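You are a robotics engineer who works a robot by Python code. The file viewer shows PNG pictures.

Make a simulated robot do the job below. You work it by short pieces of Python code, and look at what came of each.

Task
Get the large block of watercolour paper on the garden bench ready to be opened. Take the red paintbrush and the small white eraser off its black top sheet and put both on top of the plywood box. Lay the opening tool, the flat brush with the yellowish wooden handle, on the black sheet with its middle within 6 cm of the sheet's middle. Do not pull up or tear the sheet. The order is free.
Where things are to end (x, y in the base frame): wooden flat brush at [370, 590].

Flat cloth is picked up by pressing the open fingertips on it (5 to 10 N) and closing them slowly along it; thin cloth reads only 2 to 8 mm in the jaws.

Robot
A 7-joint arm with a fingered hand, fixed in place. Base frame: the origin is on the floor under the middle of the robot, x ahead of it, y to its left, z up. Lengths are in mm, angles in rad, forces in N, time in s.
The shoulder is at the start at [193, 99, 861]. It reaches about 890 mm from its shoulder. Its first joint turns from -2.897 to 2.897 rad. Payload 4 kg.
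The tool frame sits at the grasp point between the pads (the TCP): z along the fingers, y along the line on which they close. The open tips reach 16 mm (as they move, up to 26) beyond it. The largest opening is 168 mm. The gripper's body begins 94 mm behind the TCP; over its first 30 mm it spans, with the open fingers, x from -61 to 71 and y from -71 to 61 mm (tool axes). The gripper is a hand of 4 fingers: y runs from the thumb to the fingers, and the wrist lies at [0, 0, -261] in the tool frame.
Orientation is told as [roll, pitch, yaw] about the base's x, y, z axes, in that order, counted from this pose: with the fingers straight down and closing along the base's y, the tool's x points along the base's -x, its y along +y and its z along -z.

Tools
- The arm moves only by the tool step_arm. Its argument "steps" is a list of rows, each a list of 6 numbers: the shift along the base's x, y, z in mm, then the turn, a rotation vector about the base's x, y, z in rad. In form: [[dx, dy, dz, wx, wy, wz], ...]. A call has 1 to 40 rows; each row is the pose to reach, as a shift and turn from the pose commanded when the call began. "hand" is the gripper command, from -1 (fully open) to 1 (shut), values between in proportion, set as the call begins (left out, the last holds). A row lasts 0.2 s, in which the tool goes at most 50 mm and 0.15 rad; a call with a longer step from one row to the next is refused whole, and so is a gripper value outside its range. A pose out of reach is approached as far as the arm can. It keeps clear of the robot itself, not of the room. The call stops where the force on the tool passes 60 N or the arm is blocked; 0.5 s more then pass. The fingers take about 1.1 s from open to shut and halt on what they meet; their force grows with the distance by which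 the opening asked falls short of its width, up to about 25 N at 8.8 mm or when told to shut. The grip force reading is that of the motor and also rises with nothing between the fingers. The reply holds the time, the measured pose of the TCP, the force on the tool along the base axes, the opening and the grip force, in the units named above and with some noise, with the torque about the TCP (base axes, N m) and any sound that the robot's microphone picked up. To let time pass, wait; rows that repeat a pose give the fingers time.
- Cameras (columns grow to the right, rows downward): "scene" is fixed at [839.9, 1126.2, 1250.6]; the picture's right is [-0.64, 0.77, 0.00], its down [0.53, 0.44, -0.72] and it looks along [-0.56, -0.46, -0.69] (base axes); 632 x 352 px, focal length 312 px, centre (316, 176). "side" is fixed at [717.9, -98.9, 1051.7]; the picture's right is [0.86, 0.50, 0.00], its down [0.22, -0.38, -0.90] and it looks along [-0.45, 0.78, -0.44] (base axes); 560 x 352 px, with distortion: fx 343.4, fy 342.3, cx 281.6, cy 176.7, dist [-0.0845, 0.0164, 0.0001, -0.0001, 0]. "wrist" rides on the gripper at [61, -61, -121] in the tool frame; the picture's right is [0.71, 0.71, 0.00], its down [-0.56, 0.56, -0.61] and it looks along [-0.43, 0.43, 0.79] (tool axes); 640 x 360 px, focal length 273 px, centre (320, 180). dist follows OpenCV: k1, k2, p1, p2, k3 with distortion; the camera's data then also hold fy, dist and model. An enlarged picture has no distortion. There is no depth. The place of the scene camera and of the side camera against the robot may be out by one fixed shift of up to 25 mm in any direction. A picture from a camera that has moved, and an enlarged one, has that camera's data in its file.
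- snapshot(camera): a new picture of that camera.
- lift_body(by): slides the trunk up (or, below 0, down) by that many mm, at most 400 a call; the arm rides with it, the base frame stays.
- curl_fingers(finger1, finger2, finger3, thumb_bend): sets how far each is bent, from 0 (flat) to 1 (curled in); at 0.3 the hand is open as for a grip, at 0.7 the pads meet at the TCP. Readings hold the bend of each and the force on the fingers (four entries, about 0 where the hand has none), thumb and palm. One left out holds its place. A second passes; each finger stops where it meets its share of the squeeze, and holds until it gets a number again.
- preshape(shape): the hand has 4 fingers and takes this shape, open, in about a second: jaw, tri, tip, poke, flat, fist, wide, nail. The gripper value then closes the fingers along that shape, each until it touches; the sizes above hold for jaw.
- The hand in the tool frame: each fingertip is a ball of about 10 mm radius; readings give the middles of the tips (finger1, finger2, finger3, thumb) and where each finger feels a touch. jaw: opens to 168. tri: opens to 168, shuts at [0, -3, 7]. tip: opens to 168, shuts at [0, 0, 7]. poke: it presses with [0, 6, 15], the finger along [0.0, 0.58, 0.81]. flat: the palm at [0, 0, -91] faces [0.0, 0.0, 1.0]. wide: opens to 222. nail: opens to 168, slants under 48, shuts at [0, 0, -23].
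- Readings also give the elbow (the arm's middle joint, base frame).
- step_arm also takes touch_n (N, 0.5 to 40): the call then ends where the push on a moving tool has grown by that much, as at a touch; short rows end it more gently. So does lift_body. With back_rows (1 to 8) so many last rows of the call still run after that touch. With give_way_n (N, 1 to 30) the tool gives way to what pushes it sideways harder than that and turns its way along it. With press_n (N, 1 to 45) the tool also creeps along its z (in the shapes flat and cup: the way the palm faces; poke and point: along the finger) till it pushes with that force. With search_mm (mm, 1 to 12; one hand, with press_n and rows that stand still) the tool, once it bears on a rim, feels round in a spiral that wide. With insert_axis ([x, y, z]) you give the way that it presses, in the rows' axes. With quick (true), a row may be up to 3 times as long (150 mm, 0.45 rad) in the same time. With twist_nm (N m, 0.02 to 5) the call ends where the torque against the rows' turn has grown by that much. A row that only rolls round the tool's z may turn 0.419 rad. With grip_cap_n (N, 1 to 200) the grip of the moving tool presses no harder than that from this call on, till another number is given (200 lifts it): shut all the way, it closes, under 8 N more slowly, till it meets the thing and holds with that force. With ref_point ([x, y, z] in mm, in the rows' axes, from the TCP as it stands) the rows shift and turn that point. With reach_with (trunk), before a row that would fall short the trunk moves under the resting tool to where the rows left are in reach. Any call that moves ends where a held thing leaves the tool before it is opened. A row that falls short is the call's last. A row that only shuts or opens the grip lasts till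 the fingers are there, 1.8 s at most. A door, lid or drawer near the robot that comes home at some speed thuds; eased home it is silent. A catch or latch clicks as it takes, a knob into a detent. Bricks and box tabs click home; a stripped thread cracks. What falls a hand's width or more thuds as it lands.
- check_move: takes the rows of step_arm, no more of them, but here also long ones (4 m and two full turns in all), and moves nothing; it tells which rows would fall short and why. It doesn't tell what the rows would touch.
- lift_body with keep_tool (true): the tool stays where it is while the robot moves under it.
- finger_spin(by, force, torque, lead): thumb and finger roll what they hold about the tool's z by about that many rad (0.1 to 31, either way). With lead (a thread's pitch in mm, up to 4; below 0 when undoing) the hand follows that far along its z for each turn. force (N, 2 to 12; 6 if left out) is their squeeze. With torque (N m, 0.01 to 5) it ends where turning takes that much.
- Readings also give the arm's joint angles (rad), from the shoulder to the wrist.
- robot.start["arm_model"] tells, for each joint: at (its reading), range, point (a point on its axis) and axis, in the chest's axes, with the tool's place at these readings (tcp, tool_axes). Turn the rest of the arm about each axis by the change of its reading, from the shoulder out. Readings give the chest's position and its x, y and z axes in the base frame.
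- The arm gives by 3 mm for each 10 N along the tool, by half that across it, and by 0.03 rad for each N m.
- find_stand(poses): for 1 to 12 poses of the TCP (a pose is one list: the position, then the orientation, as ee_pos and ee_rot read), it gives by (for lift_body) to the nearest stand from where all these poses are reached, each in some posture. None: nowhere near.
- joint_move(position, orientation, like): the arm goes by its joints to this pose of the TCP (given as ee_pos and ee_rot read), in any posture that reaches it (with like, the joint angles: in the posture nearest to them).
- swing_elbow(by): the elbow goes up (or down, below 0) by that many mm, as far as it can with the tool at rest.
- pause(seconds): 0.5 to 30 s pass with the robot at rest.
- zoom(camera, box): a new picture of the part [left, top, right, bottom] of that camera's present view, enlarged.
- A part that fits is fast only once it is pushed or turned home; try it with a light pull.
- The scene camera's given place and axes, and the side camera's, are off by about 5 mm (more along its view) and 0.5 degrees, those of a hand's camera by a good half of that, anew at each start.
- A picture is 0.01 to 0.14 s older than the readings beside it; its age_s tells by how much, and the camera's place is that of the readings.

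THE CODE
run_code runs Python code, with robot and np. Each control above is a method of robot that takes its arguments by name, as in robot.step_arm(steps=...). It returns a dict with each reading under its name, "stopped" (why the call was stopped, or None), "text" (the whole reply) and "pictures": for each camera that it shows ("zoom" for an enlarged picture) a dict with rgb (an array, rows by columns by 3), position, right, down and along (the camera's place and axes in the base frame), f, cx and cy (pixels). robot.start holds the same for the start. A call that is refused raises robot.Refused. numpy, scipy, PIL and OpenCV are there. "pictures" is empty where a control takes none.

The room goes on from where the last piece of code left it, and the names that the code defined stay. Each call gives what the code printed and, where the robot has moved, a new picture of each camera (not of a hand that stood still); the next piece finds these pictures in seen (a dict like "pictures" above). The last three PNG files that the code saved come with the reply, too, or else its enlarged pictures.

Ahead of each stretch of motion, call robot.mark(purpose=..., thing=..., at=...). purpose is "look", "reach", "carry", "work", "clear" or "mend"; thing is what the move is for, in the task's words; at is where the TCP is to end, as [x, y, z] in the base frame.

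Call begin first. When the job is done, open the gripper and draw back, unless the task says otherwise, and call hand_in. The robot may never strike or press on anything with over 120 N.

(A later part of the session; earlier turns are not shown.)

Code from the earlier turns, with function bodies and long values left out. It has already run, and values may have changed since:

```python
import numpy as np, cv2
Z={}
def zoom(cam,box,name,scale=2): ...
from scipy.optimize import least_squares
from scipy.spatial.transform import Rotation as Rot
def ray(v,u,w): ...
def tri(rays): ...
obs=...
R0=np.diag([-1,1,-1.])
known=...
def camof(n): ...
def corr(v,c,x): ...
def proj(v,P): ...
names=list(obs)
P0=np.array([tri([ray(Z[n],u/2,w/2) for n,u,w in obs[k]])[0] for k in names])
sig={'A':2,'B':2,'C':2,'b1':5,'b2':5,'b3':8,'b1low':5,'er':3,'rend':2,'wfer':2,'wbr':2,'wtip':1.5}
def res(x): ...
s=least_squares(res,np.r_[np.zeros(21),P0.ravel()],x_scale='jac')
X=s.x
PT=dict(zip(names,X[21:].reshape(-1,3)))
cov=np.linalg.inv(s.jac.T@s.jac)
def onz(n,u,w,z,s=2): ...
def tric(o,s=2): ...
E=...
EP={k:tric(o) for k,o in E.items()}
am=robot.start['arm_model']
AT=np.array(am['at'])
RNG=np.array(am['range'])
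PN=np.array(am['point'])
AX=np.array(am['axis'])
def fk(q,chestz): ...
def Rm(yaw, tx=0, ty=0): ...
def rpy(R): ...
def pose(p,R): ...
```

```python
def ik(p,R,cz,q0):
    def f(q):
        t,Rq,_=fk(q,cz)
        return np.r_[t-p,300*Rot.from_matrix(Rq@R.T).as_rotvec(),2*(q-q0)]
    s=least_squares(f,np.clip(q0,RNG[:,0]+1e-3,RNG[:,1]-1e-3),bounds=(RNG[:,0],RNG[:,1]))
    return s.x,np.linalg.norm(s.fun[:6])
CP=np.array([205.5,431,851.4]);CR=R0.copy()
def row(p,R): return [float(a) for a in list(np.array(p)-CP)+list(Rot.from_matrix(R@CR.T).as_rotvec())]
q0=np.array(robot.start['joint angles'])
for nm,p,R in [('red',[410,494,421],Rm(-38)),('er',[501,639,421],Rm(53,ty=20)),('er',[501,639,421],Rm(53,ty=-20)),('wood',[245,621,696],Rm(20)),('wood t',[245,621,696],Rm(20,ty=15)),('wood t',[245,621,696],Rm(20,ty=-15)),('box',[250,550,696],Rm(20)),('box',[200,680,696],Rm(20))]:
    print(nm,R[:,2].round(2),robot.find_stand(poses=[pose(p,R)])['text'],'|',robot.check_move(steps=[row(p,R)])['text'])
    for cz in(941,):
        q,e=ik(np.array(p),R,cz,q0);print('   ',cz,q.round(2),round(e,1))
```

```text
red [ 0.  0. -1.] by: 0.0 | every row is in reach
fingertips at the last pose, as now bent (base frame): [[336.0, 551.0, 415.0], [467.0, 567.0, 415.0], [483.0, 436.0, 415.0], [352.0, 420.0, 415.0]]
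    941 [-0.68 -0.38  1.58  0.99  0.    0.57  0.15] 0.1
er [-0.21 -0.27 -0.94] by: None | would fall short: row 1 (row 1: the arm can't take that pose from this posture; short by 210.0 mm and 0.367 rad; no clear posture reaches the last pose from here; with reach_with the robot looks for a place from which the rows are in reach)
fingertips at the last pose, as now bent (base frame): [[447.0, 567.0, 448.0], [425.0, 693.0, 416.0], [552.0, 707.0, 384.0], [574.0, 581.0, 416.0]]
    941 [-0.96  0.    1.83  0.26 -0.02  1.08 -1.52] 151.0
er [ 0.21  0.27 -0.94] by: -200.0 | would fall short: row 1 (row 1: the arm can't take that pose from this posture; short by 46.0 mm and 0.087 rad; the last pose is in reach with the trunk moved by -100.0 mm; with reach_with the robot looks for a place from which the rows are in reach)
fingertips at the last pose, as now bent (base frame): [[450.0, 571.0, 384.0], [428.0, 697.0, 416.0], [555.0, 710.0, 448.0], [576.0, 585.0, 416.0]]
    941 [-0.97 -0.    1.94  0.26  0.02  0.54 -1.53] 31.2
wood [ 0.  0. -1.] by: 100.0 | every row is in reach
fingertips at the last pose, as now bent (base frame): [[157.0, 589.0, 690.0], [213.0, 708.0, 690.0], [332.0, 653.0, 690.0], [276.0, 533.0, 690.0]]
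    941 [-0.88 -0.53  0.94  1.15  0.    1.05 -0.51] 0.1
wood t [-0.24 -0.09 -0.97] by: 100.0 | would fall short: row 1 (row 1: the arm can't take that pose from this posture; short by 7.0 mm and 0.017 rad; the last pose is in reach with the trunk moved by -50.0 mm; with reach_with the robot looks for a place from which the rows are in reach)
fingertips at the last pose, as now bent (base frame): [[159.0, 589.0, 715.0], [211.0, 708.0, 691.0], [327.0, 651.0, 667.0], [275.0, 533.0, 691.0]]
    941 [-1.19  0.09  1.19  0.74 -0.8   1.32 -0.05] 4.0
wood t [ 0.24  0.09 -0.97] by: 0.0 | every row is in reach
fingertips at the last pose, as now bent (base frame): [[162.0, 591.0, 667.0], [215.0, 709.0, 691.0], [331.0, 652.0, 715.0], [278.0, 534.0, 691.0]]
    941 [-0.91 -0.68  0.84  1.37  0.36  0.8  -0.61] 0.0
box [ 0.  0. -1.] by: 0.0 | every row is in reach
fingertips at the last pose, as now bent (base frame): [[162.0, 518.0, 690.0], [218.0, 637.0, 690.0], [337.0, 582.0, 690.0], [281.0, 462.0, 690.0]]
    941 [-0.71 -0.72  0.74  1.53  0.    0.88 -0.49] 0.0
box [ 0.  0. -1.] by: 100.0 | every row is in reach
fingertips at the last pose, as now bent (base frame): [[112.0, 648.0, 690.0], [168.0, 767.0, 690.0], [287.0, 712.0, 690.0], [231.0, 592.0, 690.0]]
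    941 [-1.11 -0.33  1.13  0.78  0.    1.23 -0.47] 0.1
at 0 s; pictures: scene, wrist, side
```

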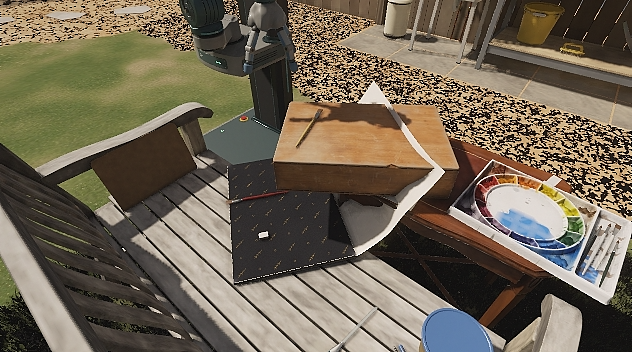

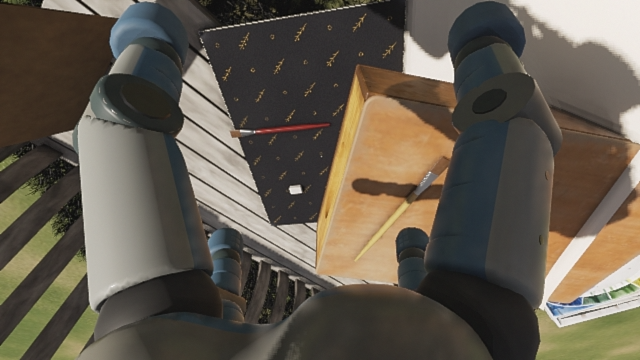

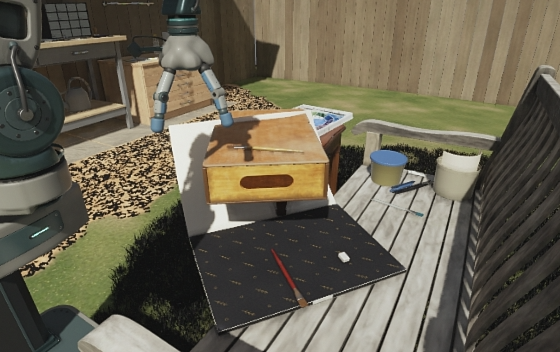

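```python
robot.mark(purpose='reach',thing='red paintbrush',at=[410,494,425])
r=robot.preshape(shape='nail'); print(r['text'])
zoom('side',[90,0,290,140],'sd7'); zoom('scene',[180,0,360,100],'sc7');
```

```text
time_s: 0.9
ee_pos: [205.2, 431.1, 851.4]
ee_rot: [-0.001, 0.0, 0.001]
ft_force: [-0.1, -0.6, -0.2]
moment: [0.01, -0.06, -0.03]
finger_gap: 168.0
grasp_force: 0.1
shape: nail
bend: [0.07, 0.3, 0.07, 0.3]
finger forces: [0.0, 0.0, 0.0, 0.0, 0.0, 0.0]
fingertips: [[121.0, 0.2, -10.1], [0.0, 92.4, 7.7], [-120.9, 0.0, -9.5], [-0.5, -93.7, 6.9]]
joint angles: [-0.641, -0.895, 0.079, 1.92, 0.0, 1.143, -0.037]
elbow: [196.8, 156.5, 1201.2]
trunk travel left (down, up): [-425.0, 165.0]
chest position: [-0.1, 0.5, 941.2]
chest axes: [[1.0, 0.0001, 0.0], [-0.0001, 1.0, -0.0002], [0.0, 0.0002, 1.0]]
sd7 {'f': 805.6, 'cx': 505.6, 'cy': 436.4, 'rgb': (350, 560, 3)}
sc7 {'f': 1095.1, 'cx': 477.5, 'cy': 618.0, 'rgb': (352, 632, 3)}
at 1 s; pictures: scene, wrist, side, sd7.png, sc7.png
```

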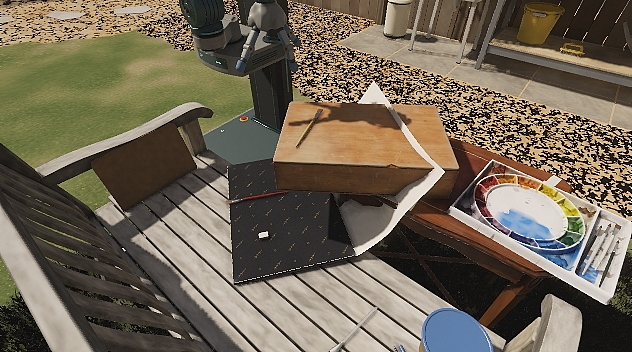

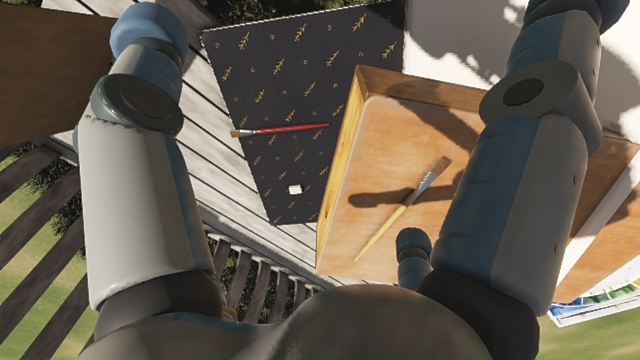

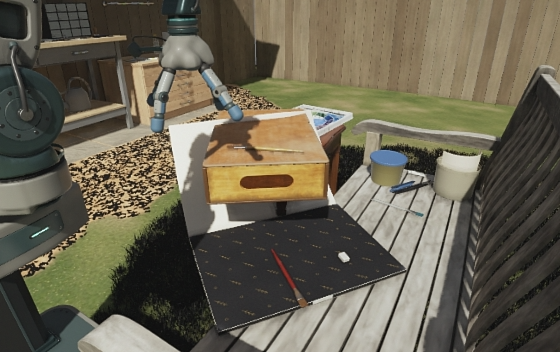

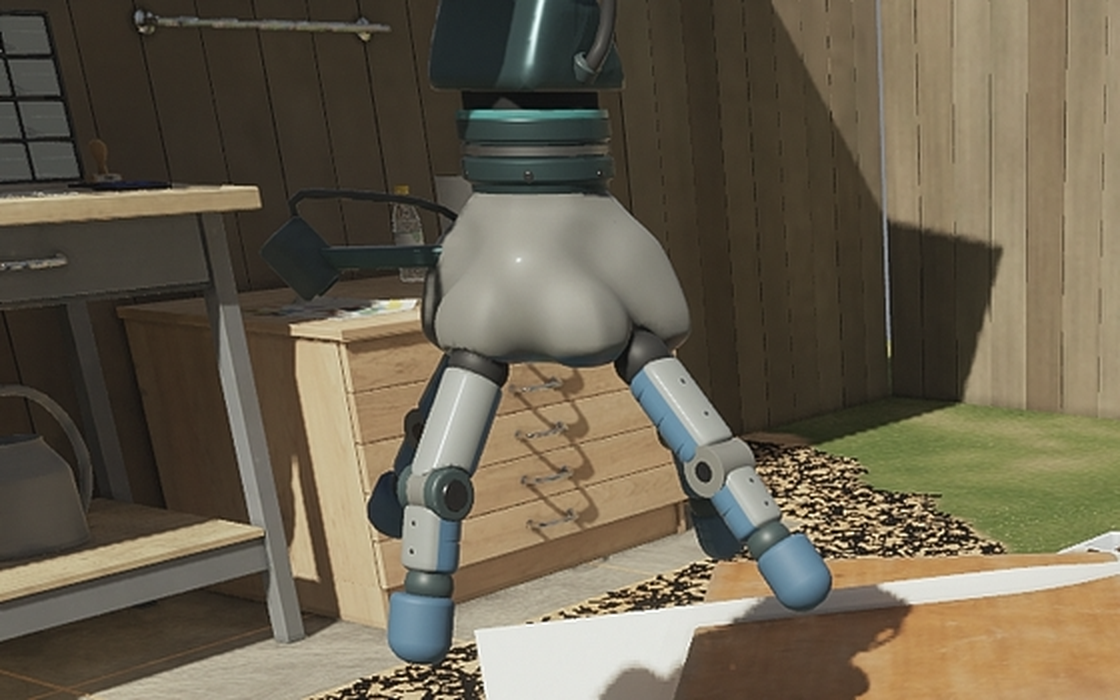

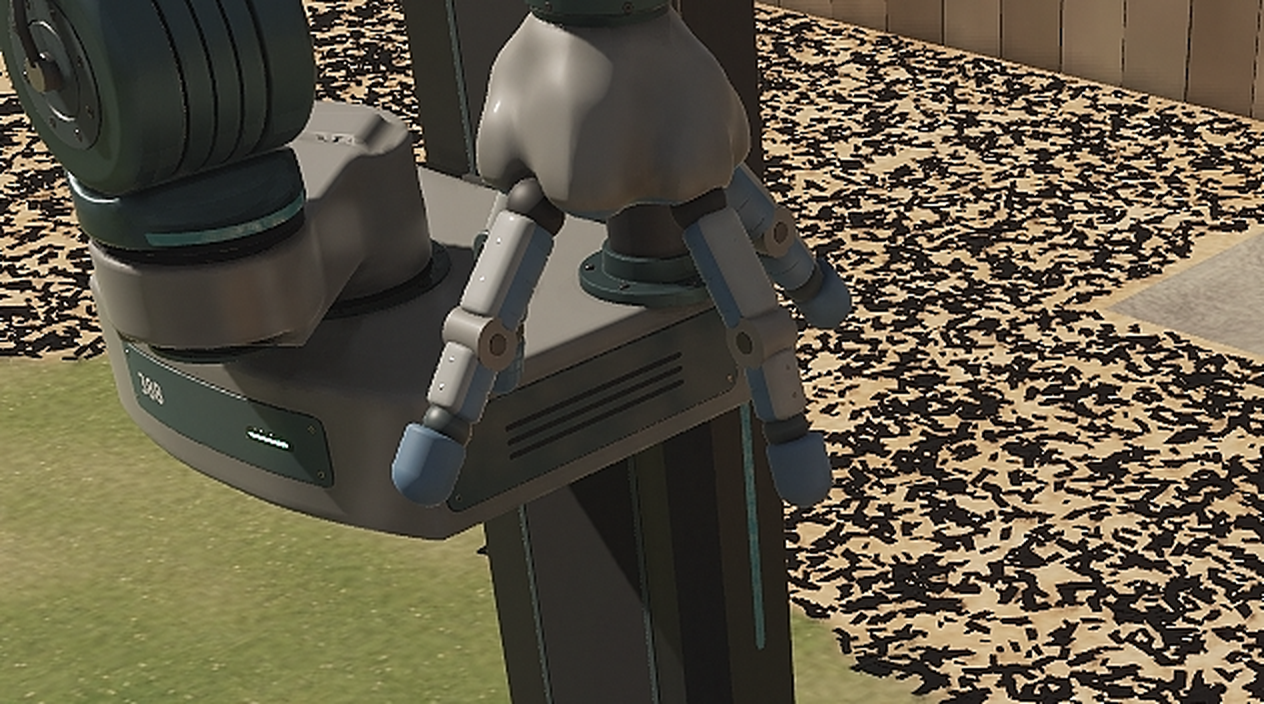

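```python
Z['sc0']=robot.start['pictures']['scene']
zoom('side',[0,200,240,350],'sd8')
for z in (600,650):print('armrest',onz('sc0',210,110,z,1).round(),onz('sc0',190,104,z,1).round(),onz('sc0',100,145,z,1).round())
print('seat corner',onz('sc0',207,152,415,1).round())
B1=np.array([435.,650.5]);U=np.array([0.823,0.568]);N=np.array([0.568,-0.823])
def boxd(P):
    P=np.atleast_2d(P);u=(P[:,:2]-B1)@U;v=-(P[:,:2]-B1)@N
    du=np.maximum(np.maximum(u,-311-u),0);dv=np.maximum(np.maximum(-v,v-480),0);dz=np.maximum(np.maximum(P[:,2]-710,598-P[:,2]),0)
    return np.sqrt(du**2+dv**2+dz**2)
def handsph(side=(121,-10),pin=(20,-15)):
    S=[([0,0,-115],60),([0,0,-140],45),([0,0,-170],36),([0,0,-205],46),([0,0,-235],48),([0,0,-261],52),([64,-64,-128],24)]
    for s in(1,-1):
        for a in np.linspace(0,1,5):
            S.append(([s*(45+a*(side[0]-45)),0,-100+a*(side[1]+100)],15))
        S+= [([0,s*65,-50],16),([0,s*pin[0],pin[1]],12)]
    return np.array([s[0] for s in S],float),np.array([s[1] for s in S],float)
def clear(p,R,**k):
    c,rr=handsph(**k);d=boxd(p+c@R.T)-rr;i=d.argmin();return round(float(d[i])),c[i].round().tolist()
from scipy.spatial.transform import Slerp
def bez(ctrl,t):
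    P=np.array(ctrl,float)
    while len(P)>1:P=P[:-1]*(1-t)+P[1:]*t
    return P[0]
def path(ctrl,Ra,Rb,n,r0=0,r1=1):
    ts=np.linspace(0,1,400);C=np.array([bez(ctrl,t) for t in ts]);L=np.r_[0,np.cumsum(np.linalg.norm(np.diff(C,axis=0),axis=1))]
    a=np.linspace(0,1,n+1);w=np.minimum(np.minimum((np.arange(n)+1)/3,(n-np.arange(n))/3.5),1);s=np.cumsum(w)/w.sum()
    sl=Slerp([0,1],Rot.from_matrix([Ra,Rb]));out=[]
    for x in s:
        p=np.array([np.interp(x*L[-1],L,C[:,i]) for i in range(3)]);f=np.clip((x-r0)/(r1-r0),0,1)
        out.append((p,sl(f).as_matrix()))
    return out
def rows(ps): return [row(p,R) for p,R in ps]
def report(ps,**k):
    pp,RR=CP,CR
    for p,R in ps:
        print(p.round(),'step',round(np.linalg.norm(p-pp)),round(Rot.from_matrix(R@RR.T).magnitude(),3),clear(p,R,**k));pp,RR=p,R
    print(robot.check_move(steps=rows(ps))['text'])
def go(ps,**k):
    global CP,CR,last
    last=robot.step_arm(steps=rows(ps),**k)
    if last['stopped'] is None: CP,CR=np.array(ps[-1][0],float),ps[-1][1]
    else: CP=np.array(last['ee_pos'],float);CR=Rot.from_euler('xyz',last['ee_rot']).as_matrix()@R0
    print(last['text']);return last
rd=PT['rtip']-PT['rend'];rd/=np.linalg.norm(rd);print(rd,np.degrees(np.arctan2(-rd[1],-rd[0])))
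G=PT['rend']+rd*100;print(G)
RR_=Rm(-38.2)
ps=path([CP,[440,390,850],[470,410,650],[G[0]+3,G[1]-3,495]],CR,RR_,17,0,0.7)
report(ps)
```

```text
sd8 {'f': 733.6, 'cx': 648.4, 'cy': -50.2, 'rgb': (350, 560, 3)}
armrest [291. 144. 600.] [313.  45. 600.] [662.  39. 600.]
armrest [334. 222. 650.] [355. 130. 650.] [676. 124. 650.]
seat corner [345. 125. 415.]
[-0.78563348  0.61813858  0.02616742] -38.19576578506589
[408.79613525 495.13654423 439.12063733]
[217. 429. 851.] step 12 0.022 (150, [0.0, 20.0, -15.0])
[240. 425. 850.] step 23 0.043 (151, [121.0, 0.0, -10.0])
[274. 420. 844.] step 35 0.065 (136, [121.0, 0.0, -10.0])
[308. 415. 835.] step 35 0.065 (125, [121.0, 0.0, -10.0])
[339. 412. 820.] step 35 0.065 (115, [121.0, 0.0, -10.0])
[368. 410. 800.] step 35 0.065 (103, [121.0, 0.0, -10.0])
[392. 411. 775.] step 35 0.065 (89, [121.0, 0.0, -10.0])
[411. 413. 746.] step 35 0.065 (74, [121.0, 0.0, -10.0])
[425. 418. 713.] step 35 0.065 (63, [121.0, 0.0, -10.0])
[433. 425. 680.] step 35 0.065 (57, [121.0, 0.0, -10.0])
[437. 433. 646.] step 35 0.065 (50, [121.0, 0.0, -10.0])
[437. 443. 613.] step 35 0.019 (41, [121.0, 0.0, -10.0])
[434. 455. 580.] step 35 0.0 (31, [121.0, 0.0, -10.0])
[428. 467. 547.] step 35 0.0 (36, [121.0, 0.0, -10.0])
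[421. 479. 521.] step 30 0.0 (42, [102.0, 0.0, -32.0])
[415. 488. 503.] step 20 0.0 (44, [83.0, 0.0, -55.0])
[412. 492. 495.] step 10 0.0 (46, [83.0, 0.0, -55.0])
every row is in reach
fingertips at the last pose, as now bent (base frame): [[316.0, 567.0, 506.0], [469.0, 565.0, 489.0], [507.0, 417.0, 506.0], [354.0, 419.0, 489.0]]
at 1 s; pictures: scene, wrist, side, sd8.png
```

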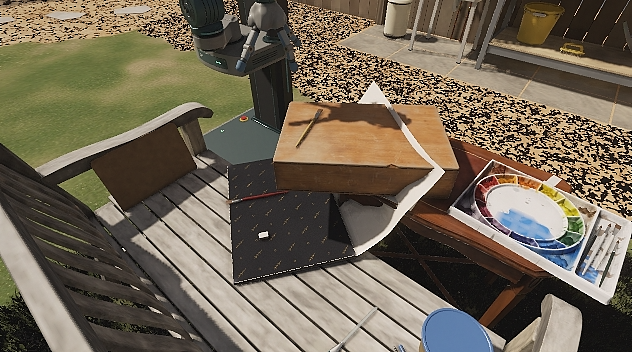

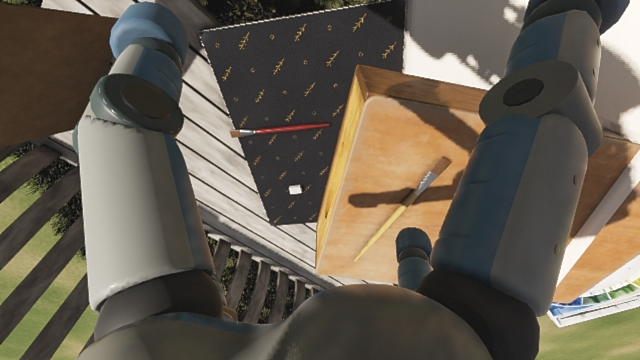

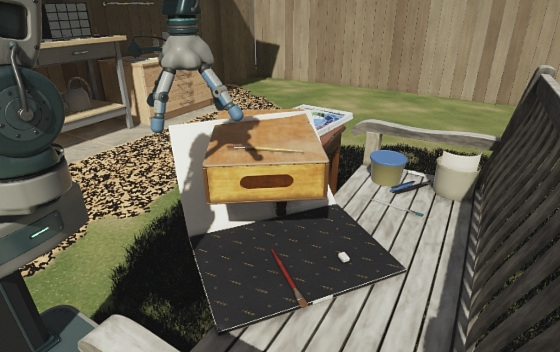

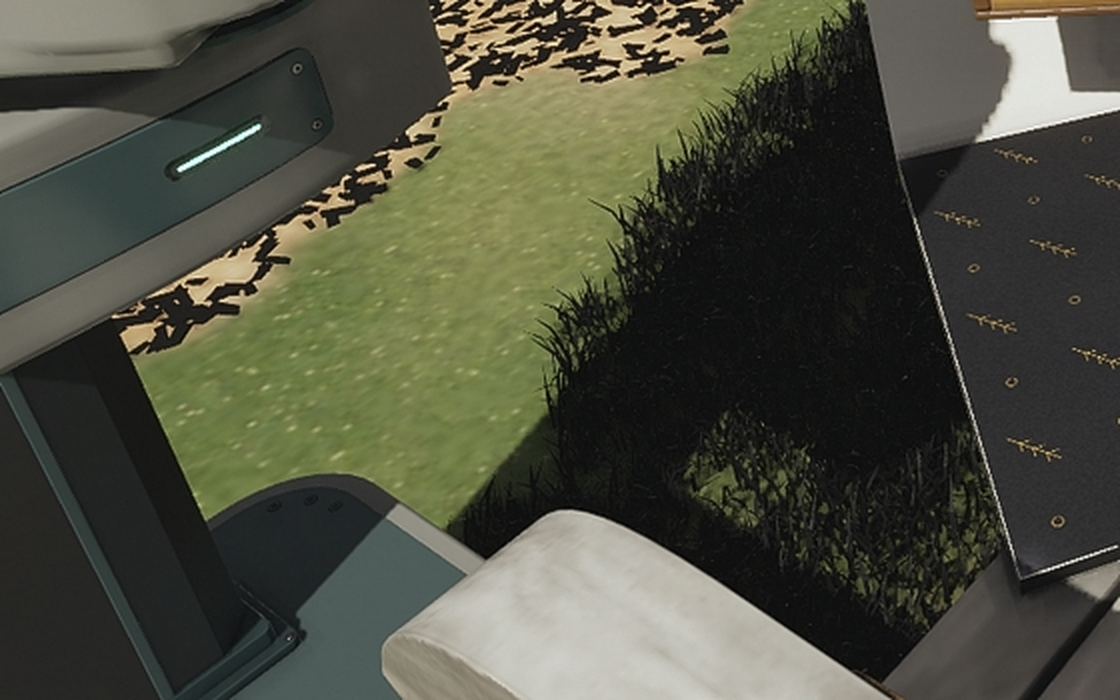

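```python
ps=path([CP,[440,390,850],[478,402,640],[G[0]+2,G[1]-2,488]],CR,RR_,16,0,0.72)
r=go(ps,hand=0.69)
```

```text
time_s: 4.5
ee_pos: [411.3, 491.7, 487.0]
ee_rot: [-0.003, -0.001, -0.671]
ft_force: [1.2, 0.6, -0.1]
moment: [0.0, 0.01, 0.0]
finger_gap: 25.3
grasp_force: 0.1
shape: nail
bend: [0.04, 0.71, 0.04, 0.48]
finger forces: [0.1, 0.0, 0.0, 0.0, 0.0, 0.0]
fingertips: [[123.3, -0.1, -12.6], [-0.2, 22.7, -22.7], [-123.8, -0.4, -12.9], [-0.2, -21.2, -23.5]]
joint angles: [-0.651, -0.408, 1.323, 1.243, 0.0, 0.578, 0.159]
elbow: [320.7, 331.2, 970.9]
joints allow a turn about the tool's z of: [2.967, -3.142]
trunk travel left (down, up): [-425.0, 165.0]
chest position: [-0.0, 0.6, 941.2]
chest axes: [[1.0, 0.0, -0.0001], [0.0, 1.0, -0.0003], [0.0001, 0.0003, 1.0]]
at 5 s; pictures: scene, wrist, side
```

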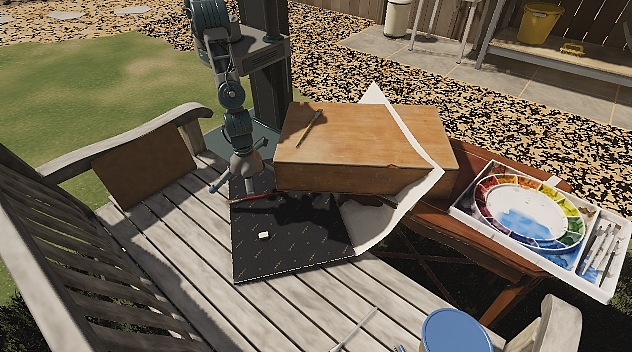

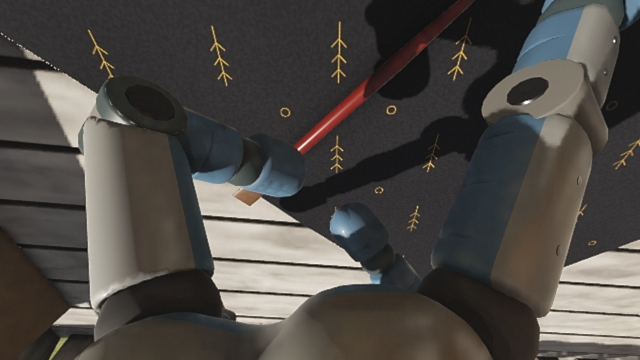

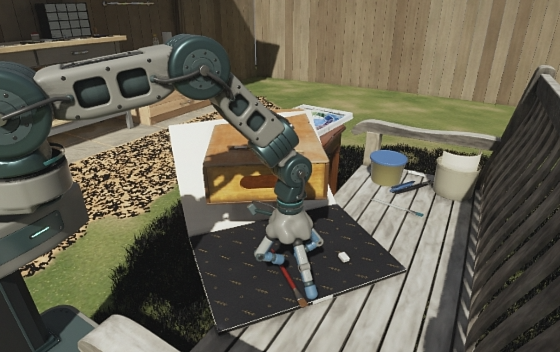

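```python
zoom('side',[235,200,355,310],'sd9'); zoom('scene',[190,140,310,215],'sc9'); zoom('wrist',[200,90,440,270],'w9');
```

```text
sd9 {'f': 1067.5, 'cx': 237.3, 'cy': -72.7, 'rgb': (350, 560, 3)}
sc9 {'f': 1463.8, 'cx': 625.8, 'cy': 169.0, 'rgb': (352, 632, 3)}
w9 {'f': 545.3, 'cx': 320.0, 'cy': 180.0, 'rgb': (360, 640, 3)}
at 5 s; pictures: sd9.png, sc9.png, w9.png
```

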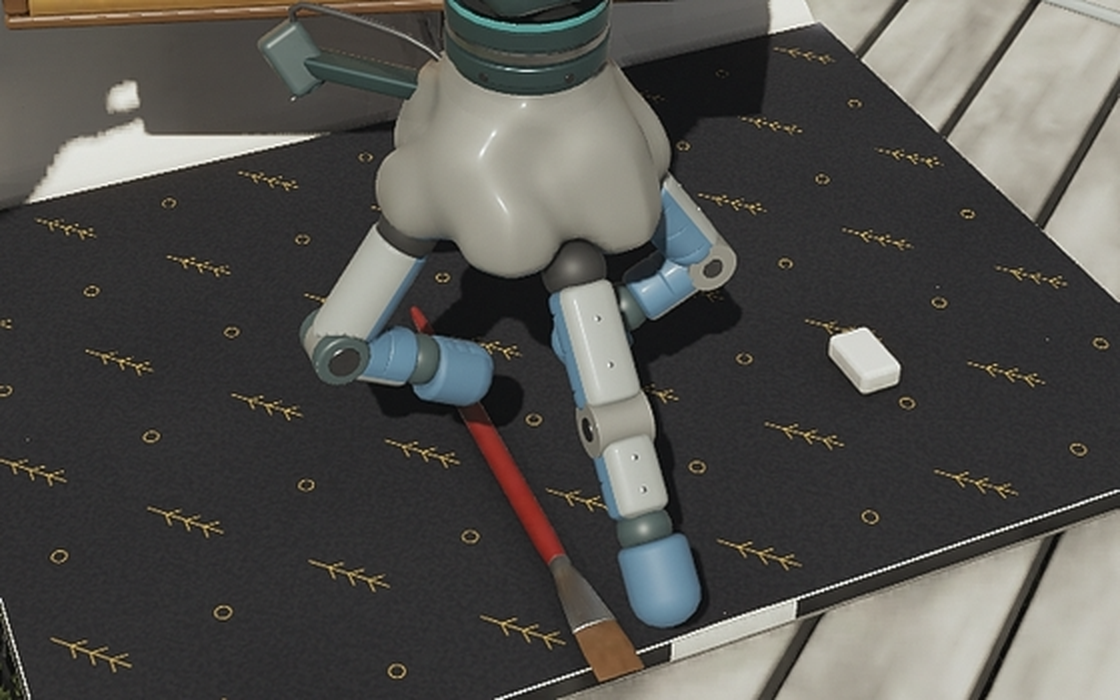

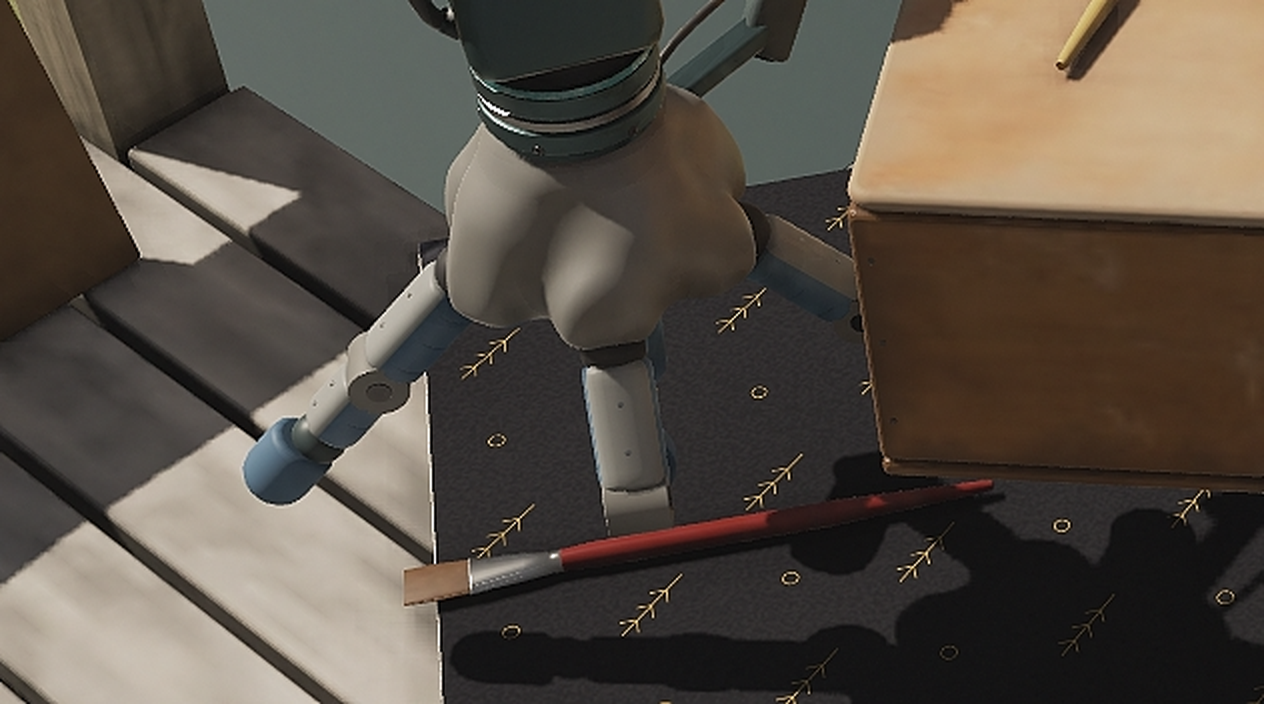

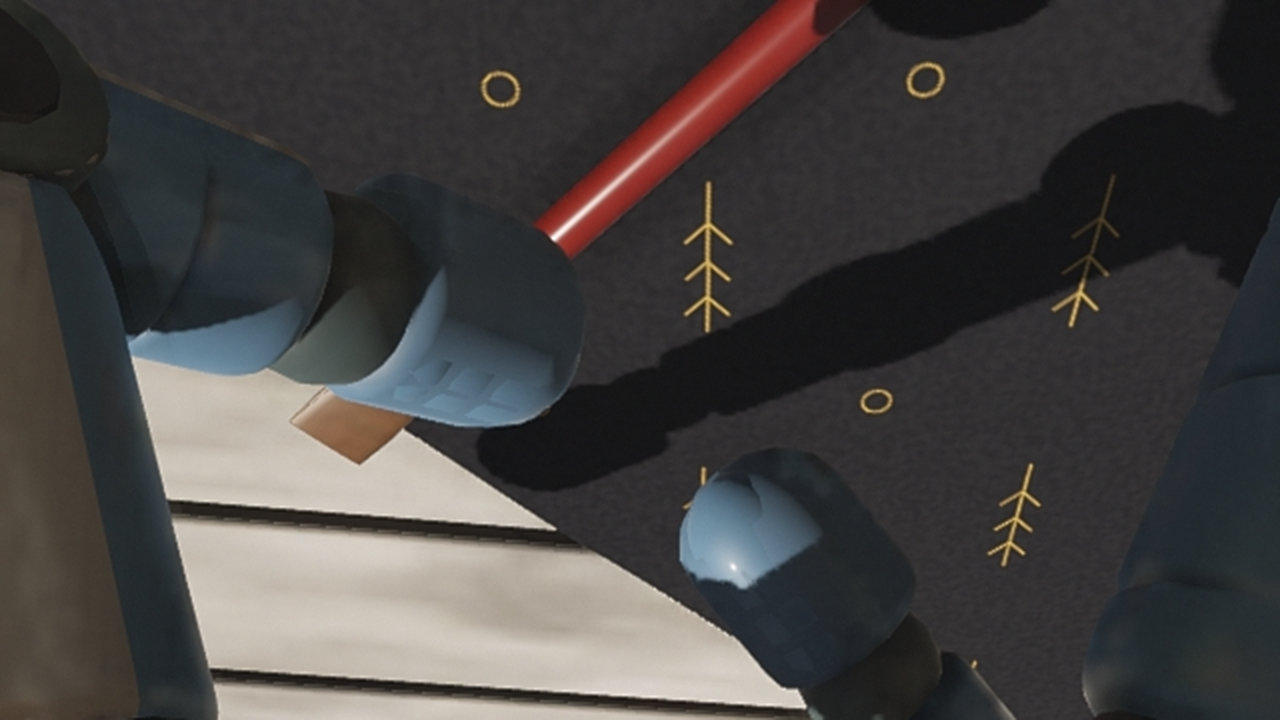

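```python
v=Z['w9']
print(v['position'],last['ee_pos'])
for k in('c7','c2','c3','c1','rfer','rend'):
    print(k,(2*proj(v,PT[k])).round(),(2*proj(corr(v,2,X),PT[k])).round())
def rawz(n,u,w,z,s=2):
    o,d=ray(Z[n],u/s,w/s); return o+d*(z-o[2])/d[2]
for z in (432,434,436):
    print(z,[rawz('w9',*p,z).round(1) for p in[(500,89),(925,80),(876,401)]])
for a,b in[((537,224),(572,258)),((778,0),(868,0))]:
    print(rawz('w9',*a,439.5).round(1),rawz('w9',*b,439.5).round(1))
# handle diameter from the scene enlargement
for x,y0,y1 in[(400,213,240),(500,195,225),(600,179,208),(700,163,189),(800,147,167)]:
    P=onz('sc3',x,(y0+y1)/2,440);d=(P-Z['sc3']['position'])@Z['sc3']['along'];print(P.round(),round((P-PT['rend'])@rd),round((y1-y0)/2*d/Z['sc3']['f'],1))
```

```text
[326.6 483.5 608.8] [411.3, 491.7, 487.0]
c7 [495.  71.] [501.  76.]
c2 [926.  61.] [932.  67.]
c3 [877. 390.] [881. 394.]
c1 [532. 396.] [537. 400.]
rfer [492. 277.] [498. 282.]
rend [317. 434.] [323. 437.]
432 [array([407.4, 468.5, 432. ]), array([397.4, 540.7, 432. ]), array([468.5, 550.1, 432. ])]
434 [array([406.5, 468.7, 434. ]), array([396.6, 540.1, 434. ]), array([466.9, 549.4, 434. ])]
436 [array([405.6, 468.9, 436. ]), array([395.8, 539.5, 436. ]), array([465.3, 548.6, 436. ])]
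[429.  476.7 439.5] [435.4 483.5 439.5]
[384.1 511.8 439.5] [382.5 525.8 439.5]
[438. 474. 440.] 64 8.0
[415. 492. 440.] 93 8.9
[391. 510. 440.] 123 8.7
[367. 528. 440.] 153 7.8
[342. 546. 440.] 184 6.1
at 5 s; pictures: none, as the robot has not moved
```

```python
robot.mark(purpose='reach',thing='red paintbrush',at=[413,495,452])
r=robot.preshape(shape='tip')
nr=np.array([0.618,0.786,0])
G=PT['rend']+rd*96+nr*3.0
ps=[(np.array([G[0],G[1],z])+np.array([CP[0]-G[0],CP[1]-G[1],0])*f,RR_) for z,f in[(485,.6),(481,.3),(477,.1),(473,0),(470,0)]]
r=go(ps,hand=0.68)
```

```text
time_s: 7.0
ee_pos: [412.8, 495.0, 471.2]
ee_rot: [-0.001, 0.001, -0.669]
ft_force: [0.5, 0.3, 0.2]
moment: [0.0, 0.01, -0.03]
finger_gap: 66.7
grasp_force: 0.0
shape: tip
bend: [0.04, 0.54, 0.04, 0.54]
finger forces: [0.0, 0.0, 0.1, 0.0, 0.0, 0.0]
fingertips: [[123.3, -0.1, -12.6], [-0.7, 43.7, 7.2], [-123.8, -0.4, -12.9], [-0.7, -42.6, 6.1]]
joint angles: [-0.665, -0.389, 1.388, 1.176, -0.002, 0.576, 0.152]
elbow: [322.7, 334.8, 952.9]
joints allow a turn about the tool's z of: [2.967, -3.142]
trunk travel left (down, up): [-425.0, 165.0]
chest position: [-0.1, 0.5, 941.2]
chest axes: [[1.0, 0.0, 0.0], [0.0, 1.0, -0.0002], [0.0, 0.0002, 1.0]]
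at 7 s; pictures: scene, wrist, side
```

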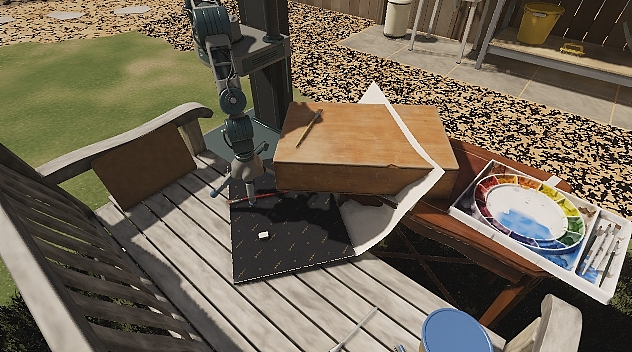

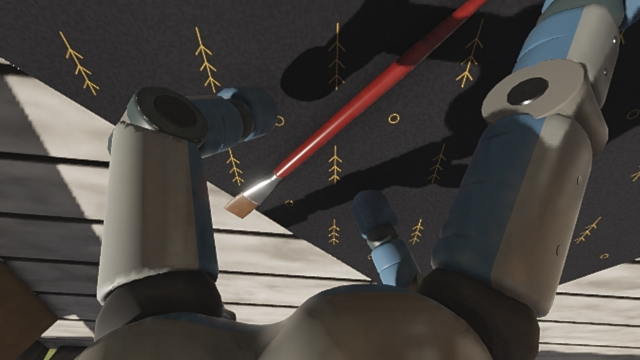

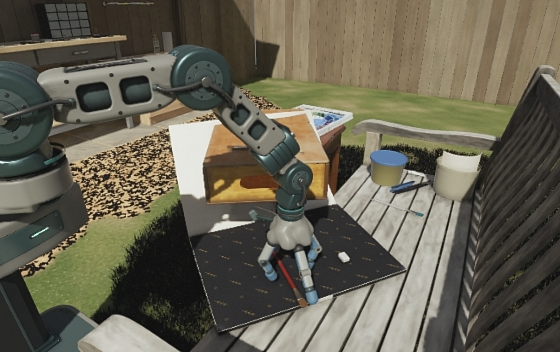

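```python
ps=[(np.array([G[0],G[1],z]),RR_) for z in (465,460,456,454,452,450.5,449,447.5,446)]
r=go(ps,touch_n=2)
zoom('wrist',[220,80,440,260],'w10');zoom('side',[250,235,330,310],'sd10');
```

```text
time_s: 9.6
ee_pos: [413.7, 495.0, 451.5]
ee_rot: [-0.001, 0.001, -0.671]
ft_force: [0.6, 0.3, 0.9]
moment: [0.04, 0.03, 0.01]
finger_gap: 28.3
grasp_force: 0.1
shape: tip
bend: [0.04, 0.64, 0.05, 0.63]
finger forces: [0.0, 0.1, 0.0, 0.1, 0.8, 0.1]
fingertips: [[125.8, 0.0, -13.1], [-0.1, 22.5, 5.9], [-123.8, -0.4, -12.9], [-0.1, -22.7, 5.8]]
touch: [-, -, -, [5.9, -23.1, 16.5]]
joint angles: [-0.682, -0.367, 1.461, 1.107, -0.002, 0.574, 0.147]
elbow: [320.6, 336.6, 935.5]
joints allow a turn about the tool's z of: [2.967, -3.142]
trunk travel left (down, up): [-425.0, 165.0]
chest position: [-0.1, 0.5, 941.2]
chest axes: [[1.0, 0.0, 0.0], [0.0, 1.0, -0.0002], [0.0, 0.0002, 1.0]]
stopped in row 8: the force on the tool changed by as much as was asked; the commanded pose now lies on the row's line, as far along as the tool got
w10 {'f': 545.3, 'cx': 300.0, 'cy': 200.0, 'rgb': (360, 640, 3)}
sd10 {'f': 1560.2, 'cx': 240.9, 'cy': -266.6, 'rgb': (350, 560, 3)}
at 10 s; pictures: scene, wrist, side, w10.png, sd10.png
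```

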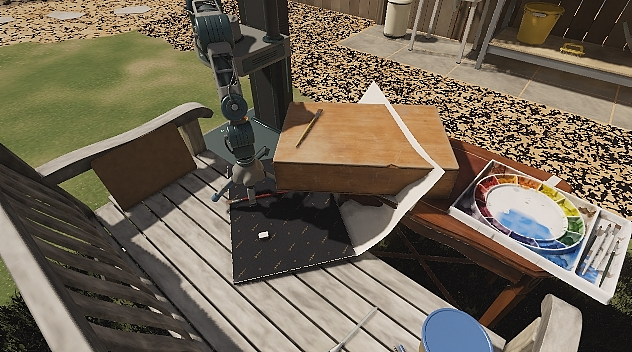

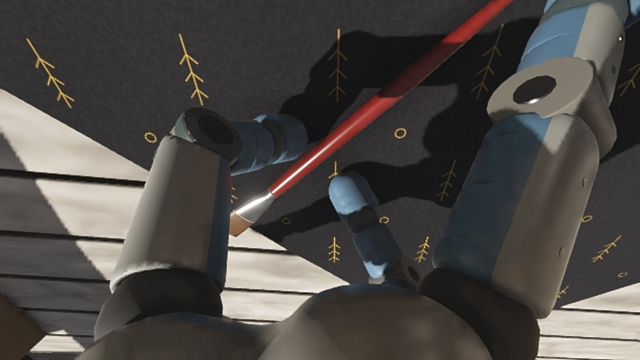

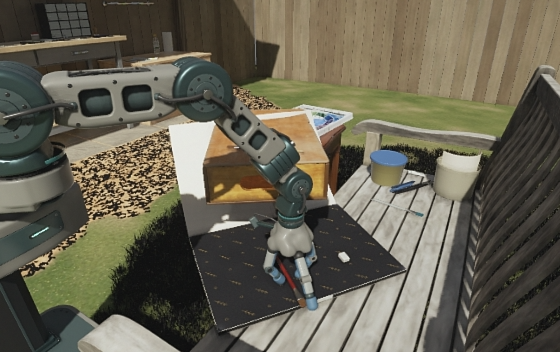

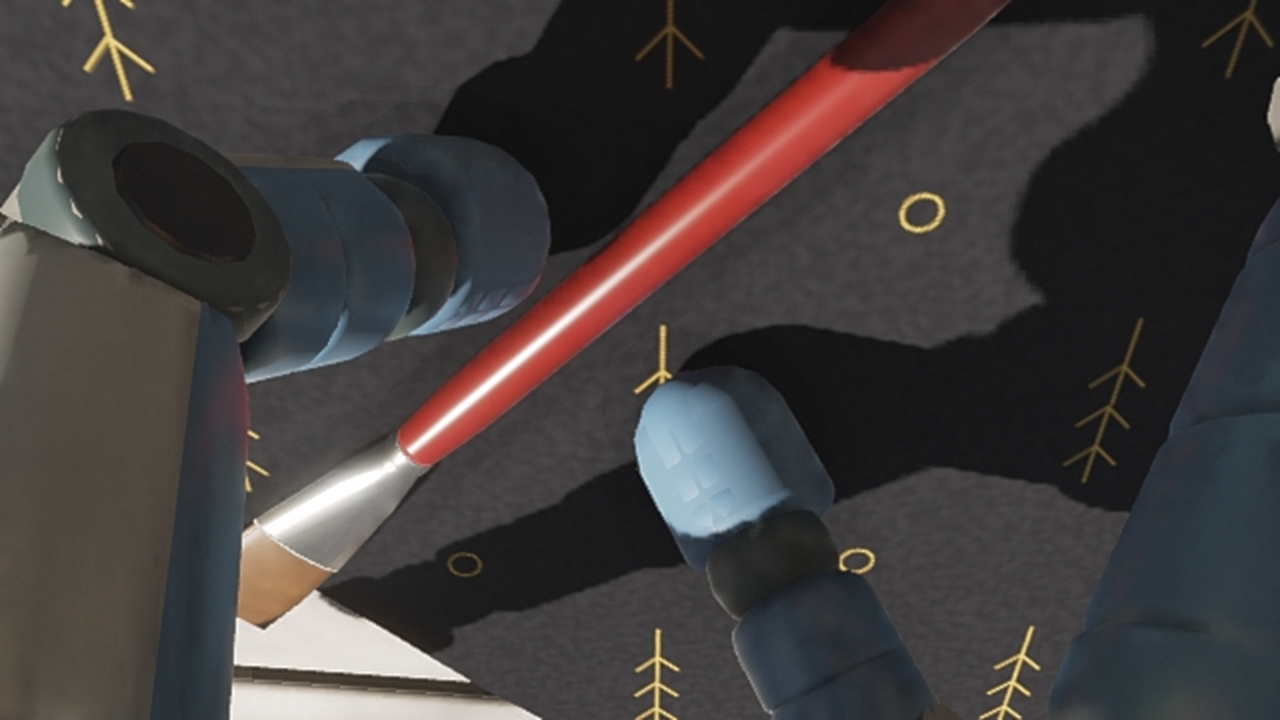

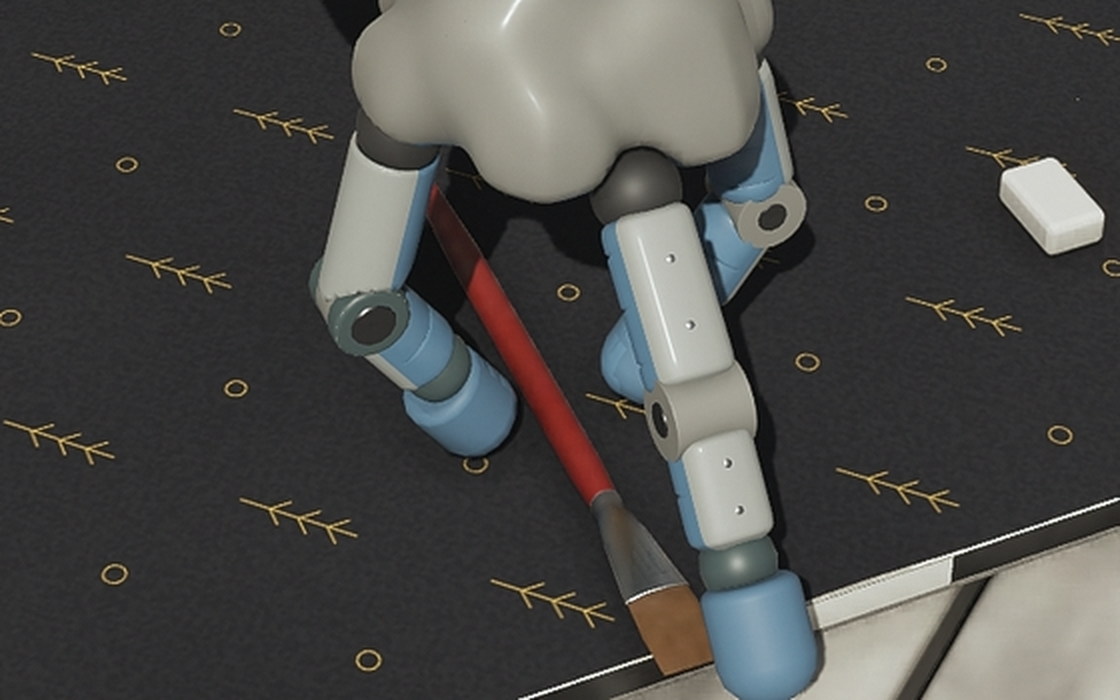

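```python
for p in[(413,452),(652,250),(880,58)]:
    P=rawz('w10',*p,440);print((CR.T@(P-np.array(last['ee_pos']))).round(1))
robot.mark(purpose='reach',thing='red paintbrush',at=[413,495,451])
CP=np.array([G[0],G[1],451.0]);CR=RR_
r=robot.step_arm(steps=[[0,0,0,0,0,0]]*4,hand=1,grip_cap_n=7,press_n=2);print(r['text']);last=r
zoom('wrist',[220,80,440,260],'w11');
```

```text
[-39.6  -1.1  11.5]
[13.  -1.1 11.5]
[51.8 -1.  11.6]
time_s: 11.1
ee_pos: [414.4, 495.5, 452.5]
ee_rot: [-0.001, 0.001, -0.671]
ft_force: [-1.0, 0.5, 0.6]
mean force: [-1.43, -1.35, 2.2]
moment: [0.02, 0.03, -0.02]
finger_gap: 4.8
grasp_force: 4.8
shape: tip
bend: [0.05, 0.72, 0.05, 0.65]
finger forces: [0.0, 0.9, 0.0, 0.1, 1.2, 0.0]
fingertips: [[123.6, -0.4, -11.7], [-0.3, 4.2, 6.0], [-123.8, -0.4, -12.9], [0.0, -17.5, 5.6]]
touch: [-, [-0.3, -2.0, 12.0], -, [-0.1, -11.9, 12.3]]
joint angles: [-0.681, -0.368, 1.456, 1.112, -0.002, 0.574, 0.147]
elbow: [321.6, 335.1, 935.5]
joints allow a turn about the tool's z of: [2.967, -3.142]
trunk travel left (down, up): [-425.0, 165.0]
chest position: [-0.1, 0.5, 941.2]
chest axes: [[1.0, 0.0, 0.0], [0.0, 1.0, -0.0002], [0.0, 0.0002, 1.0]]
w11 {'f': 545.3, 'cx': 300.0, 'cy': 200.0, 'rgb': (360, 640, 3)}
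at 11 s; pictures: scene, wrist, side, w11.png
```

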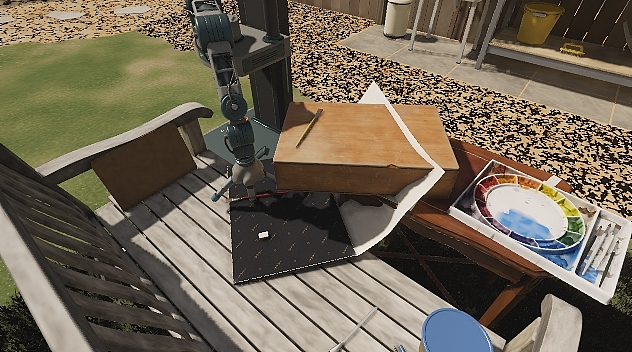

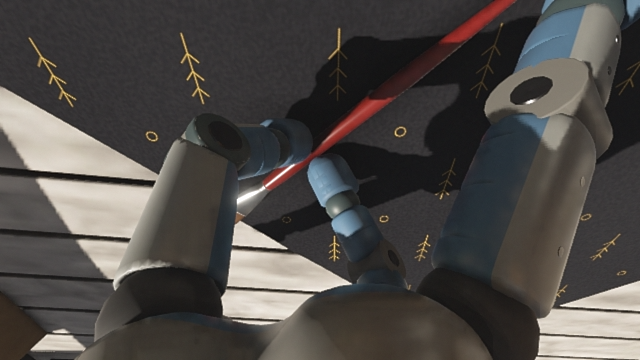

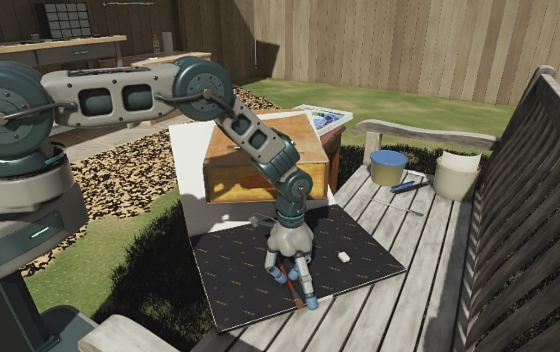

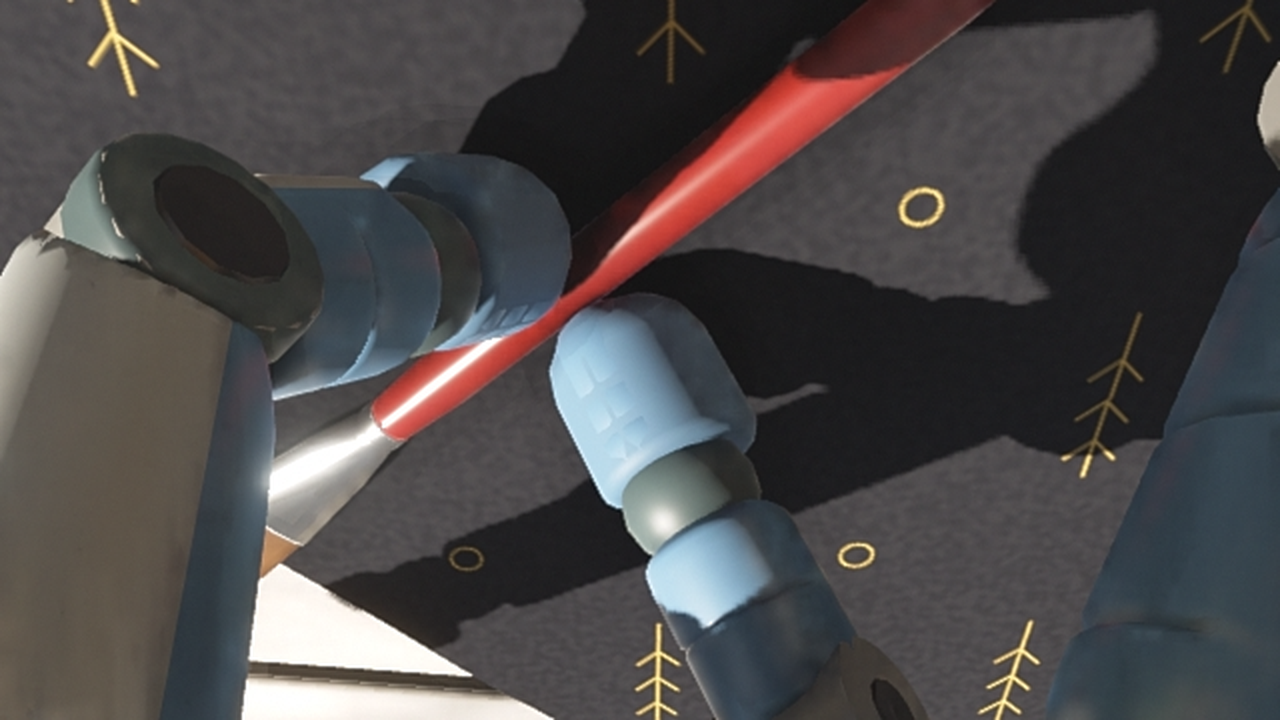

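```python
robot.mark(purpose='carry',thing='red paintbrush',at=[208,683,728])
CP=np.array([G[0]+0.7,G[1]+0.5,452.0])
ps=[(CP+[0,0,z],RR_) for z in (0,0.5,2,6,13,21,29)]
r=go(ps)
zoom('wrist',[220,80,440,260],'w12');zoom('side',[250,225,330,310],'sd12');
```

```text
time_s: 12.7
ee_pos: [413.5, 495.8, 463.4]
ee_rot: [-0.001, 0.001, -0.671]
ft_force: [0.2, 0.6, 0.6]
moment: [0.01, -0.02, 0.0]
finger_gap: 0.0
grasp_force: 0.0
shape: tip
bend: [0.05, 0.71, 0.06, 0.69]
finger forces: [0.0, 0.0, 0.1, 0.0, 0.0, 0.0]
fingertips: [[123.6, -0.4, -11.7], [-0.3, 5.1, 5.2], [-123.1, 0.3, -12.1], [0.0, -12.0, 6.9]]
joint angles: [-0.675, -0.377, 1.424, 1.14, -0.002, 0.576, 0.148]
elbow: [322.8, 332.6, 945.7]
joints allow a turn about the tool's z of: [2.967, -3.142]
trunk travel left (down, up): [-425.0, 165.0]
chest position: [-0.2, 0.4, 941.2]
chest axes: [[1.0, 0.0, 0.0001], [0.0, 1.0, -0.0001], [-0.0001, 0.0001, 1.0]]
stopped in row 6: the held thing left the tool; the commanded pose is now the measured one
w12 {'f': 545.3, 'cx': 300.0, 'cy': 200.0, 'rgb': (360, 640, 3)}
sd12 {'f': 1379.2, 'cx': 245.5, 'cy': -195.1, 'rgb': (350, 560, 3)}
at 13 s; pictures: scene, wrist, side, w12.png, sd12.png
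```

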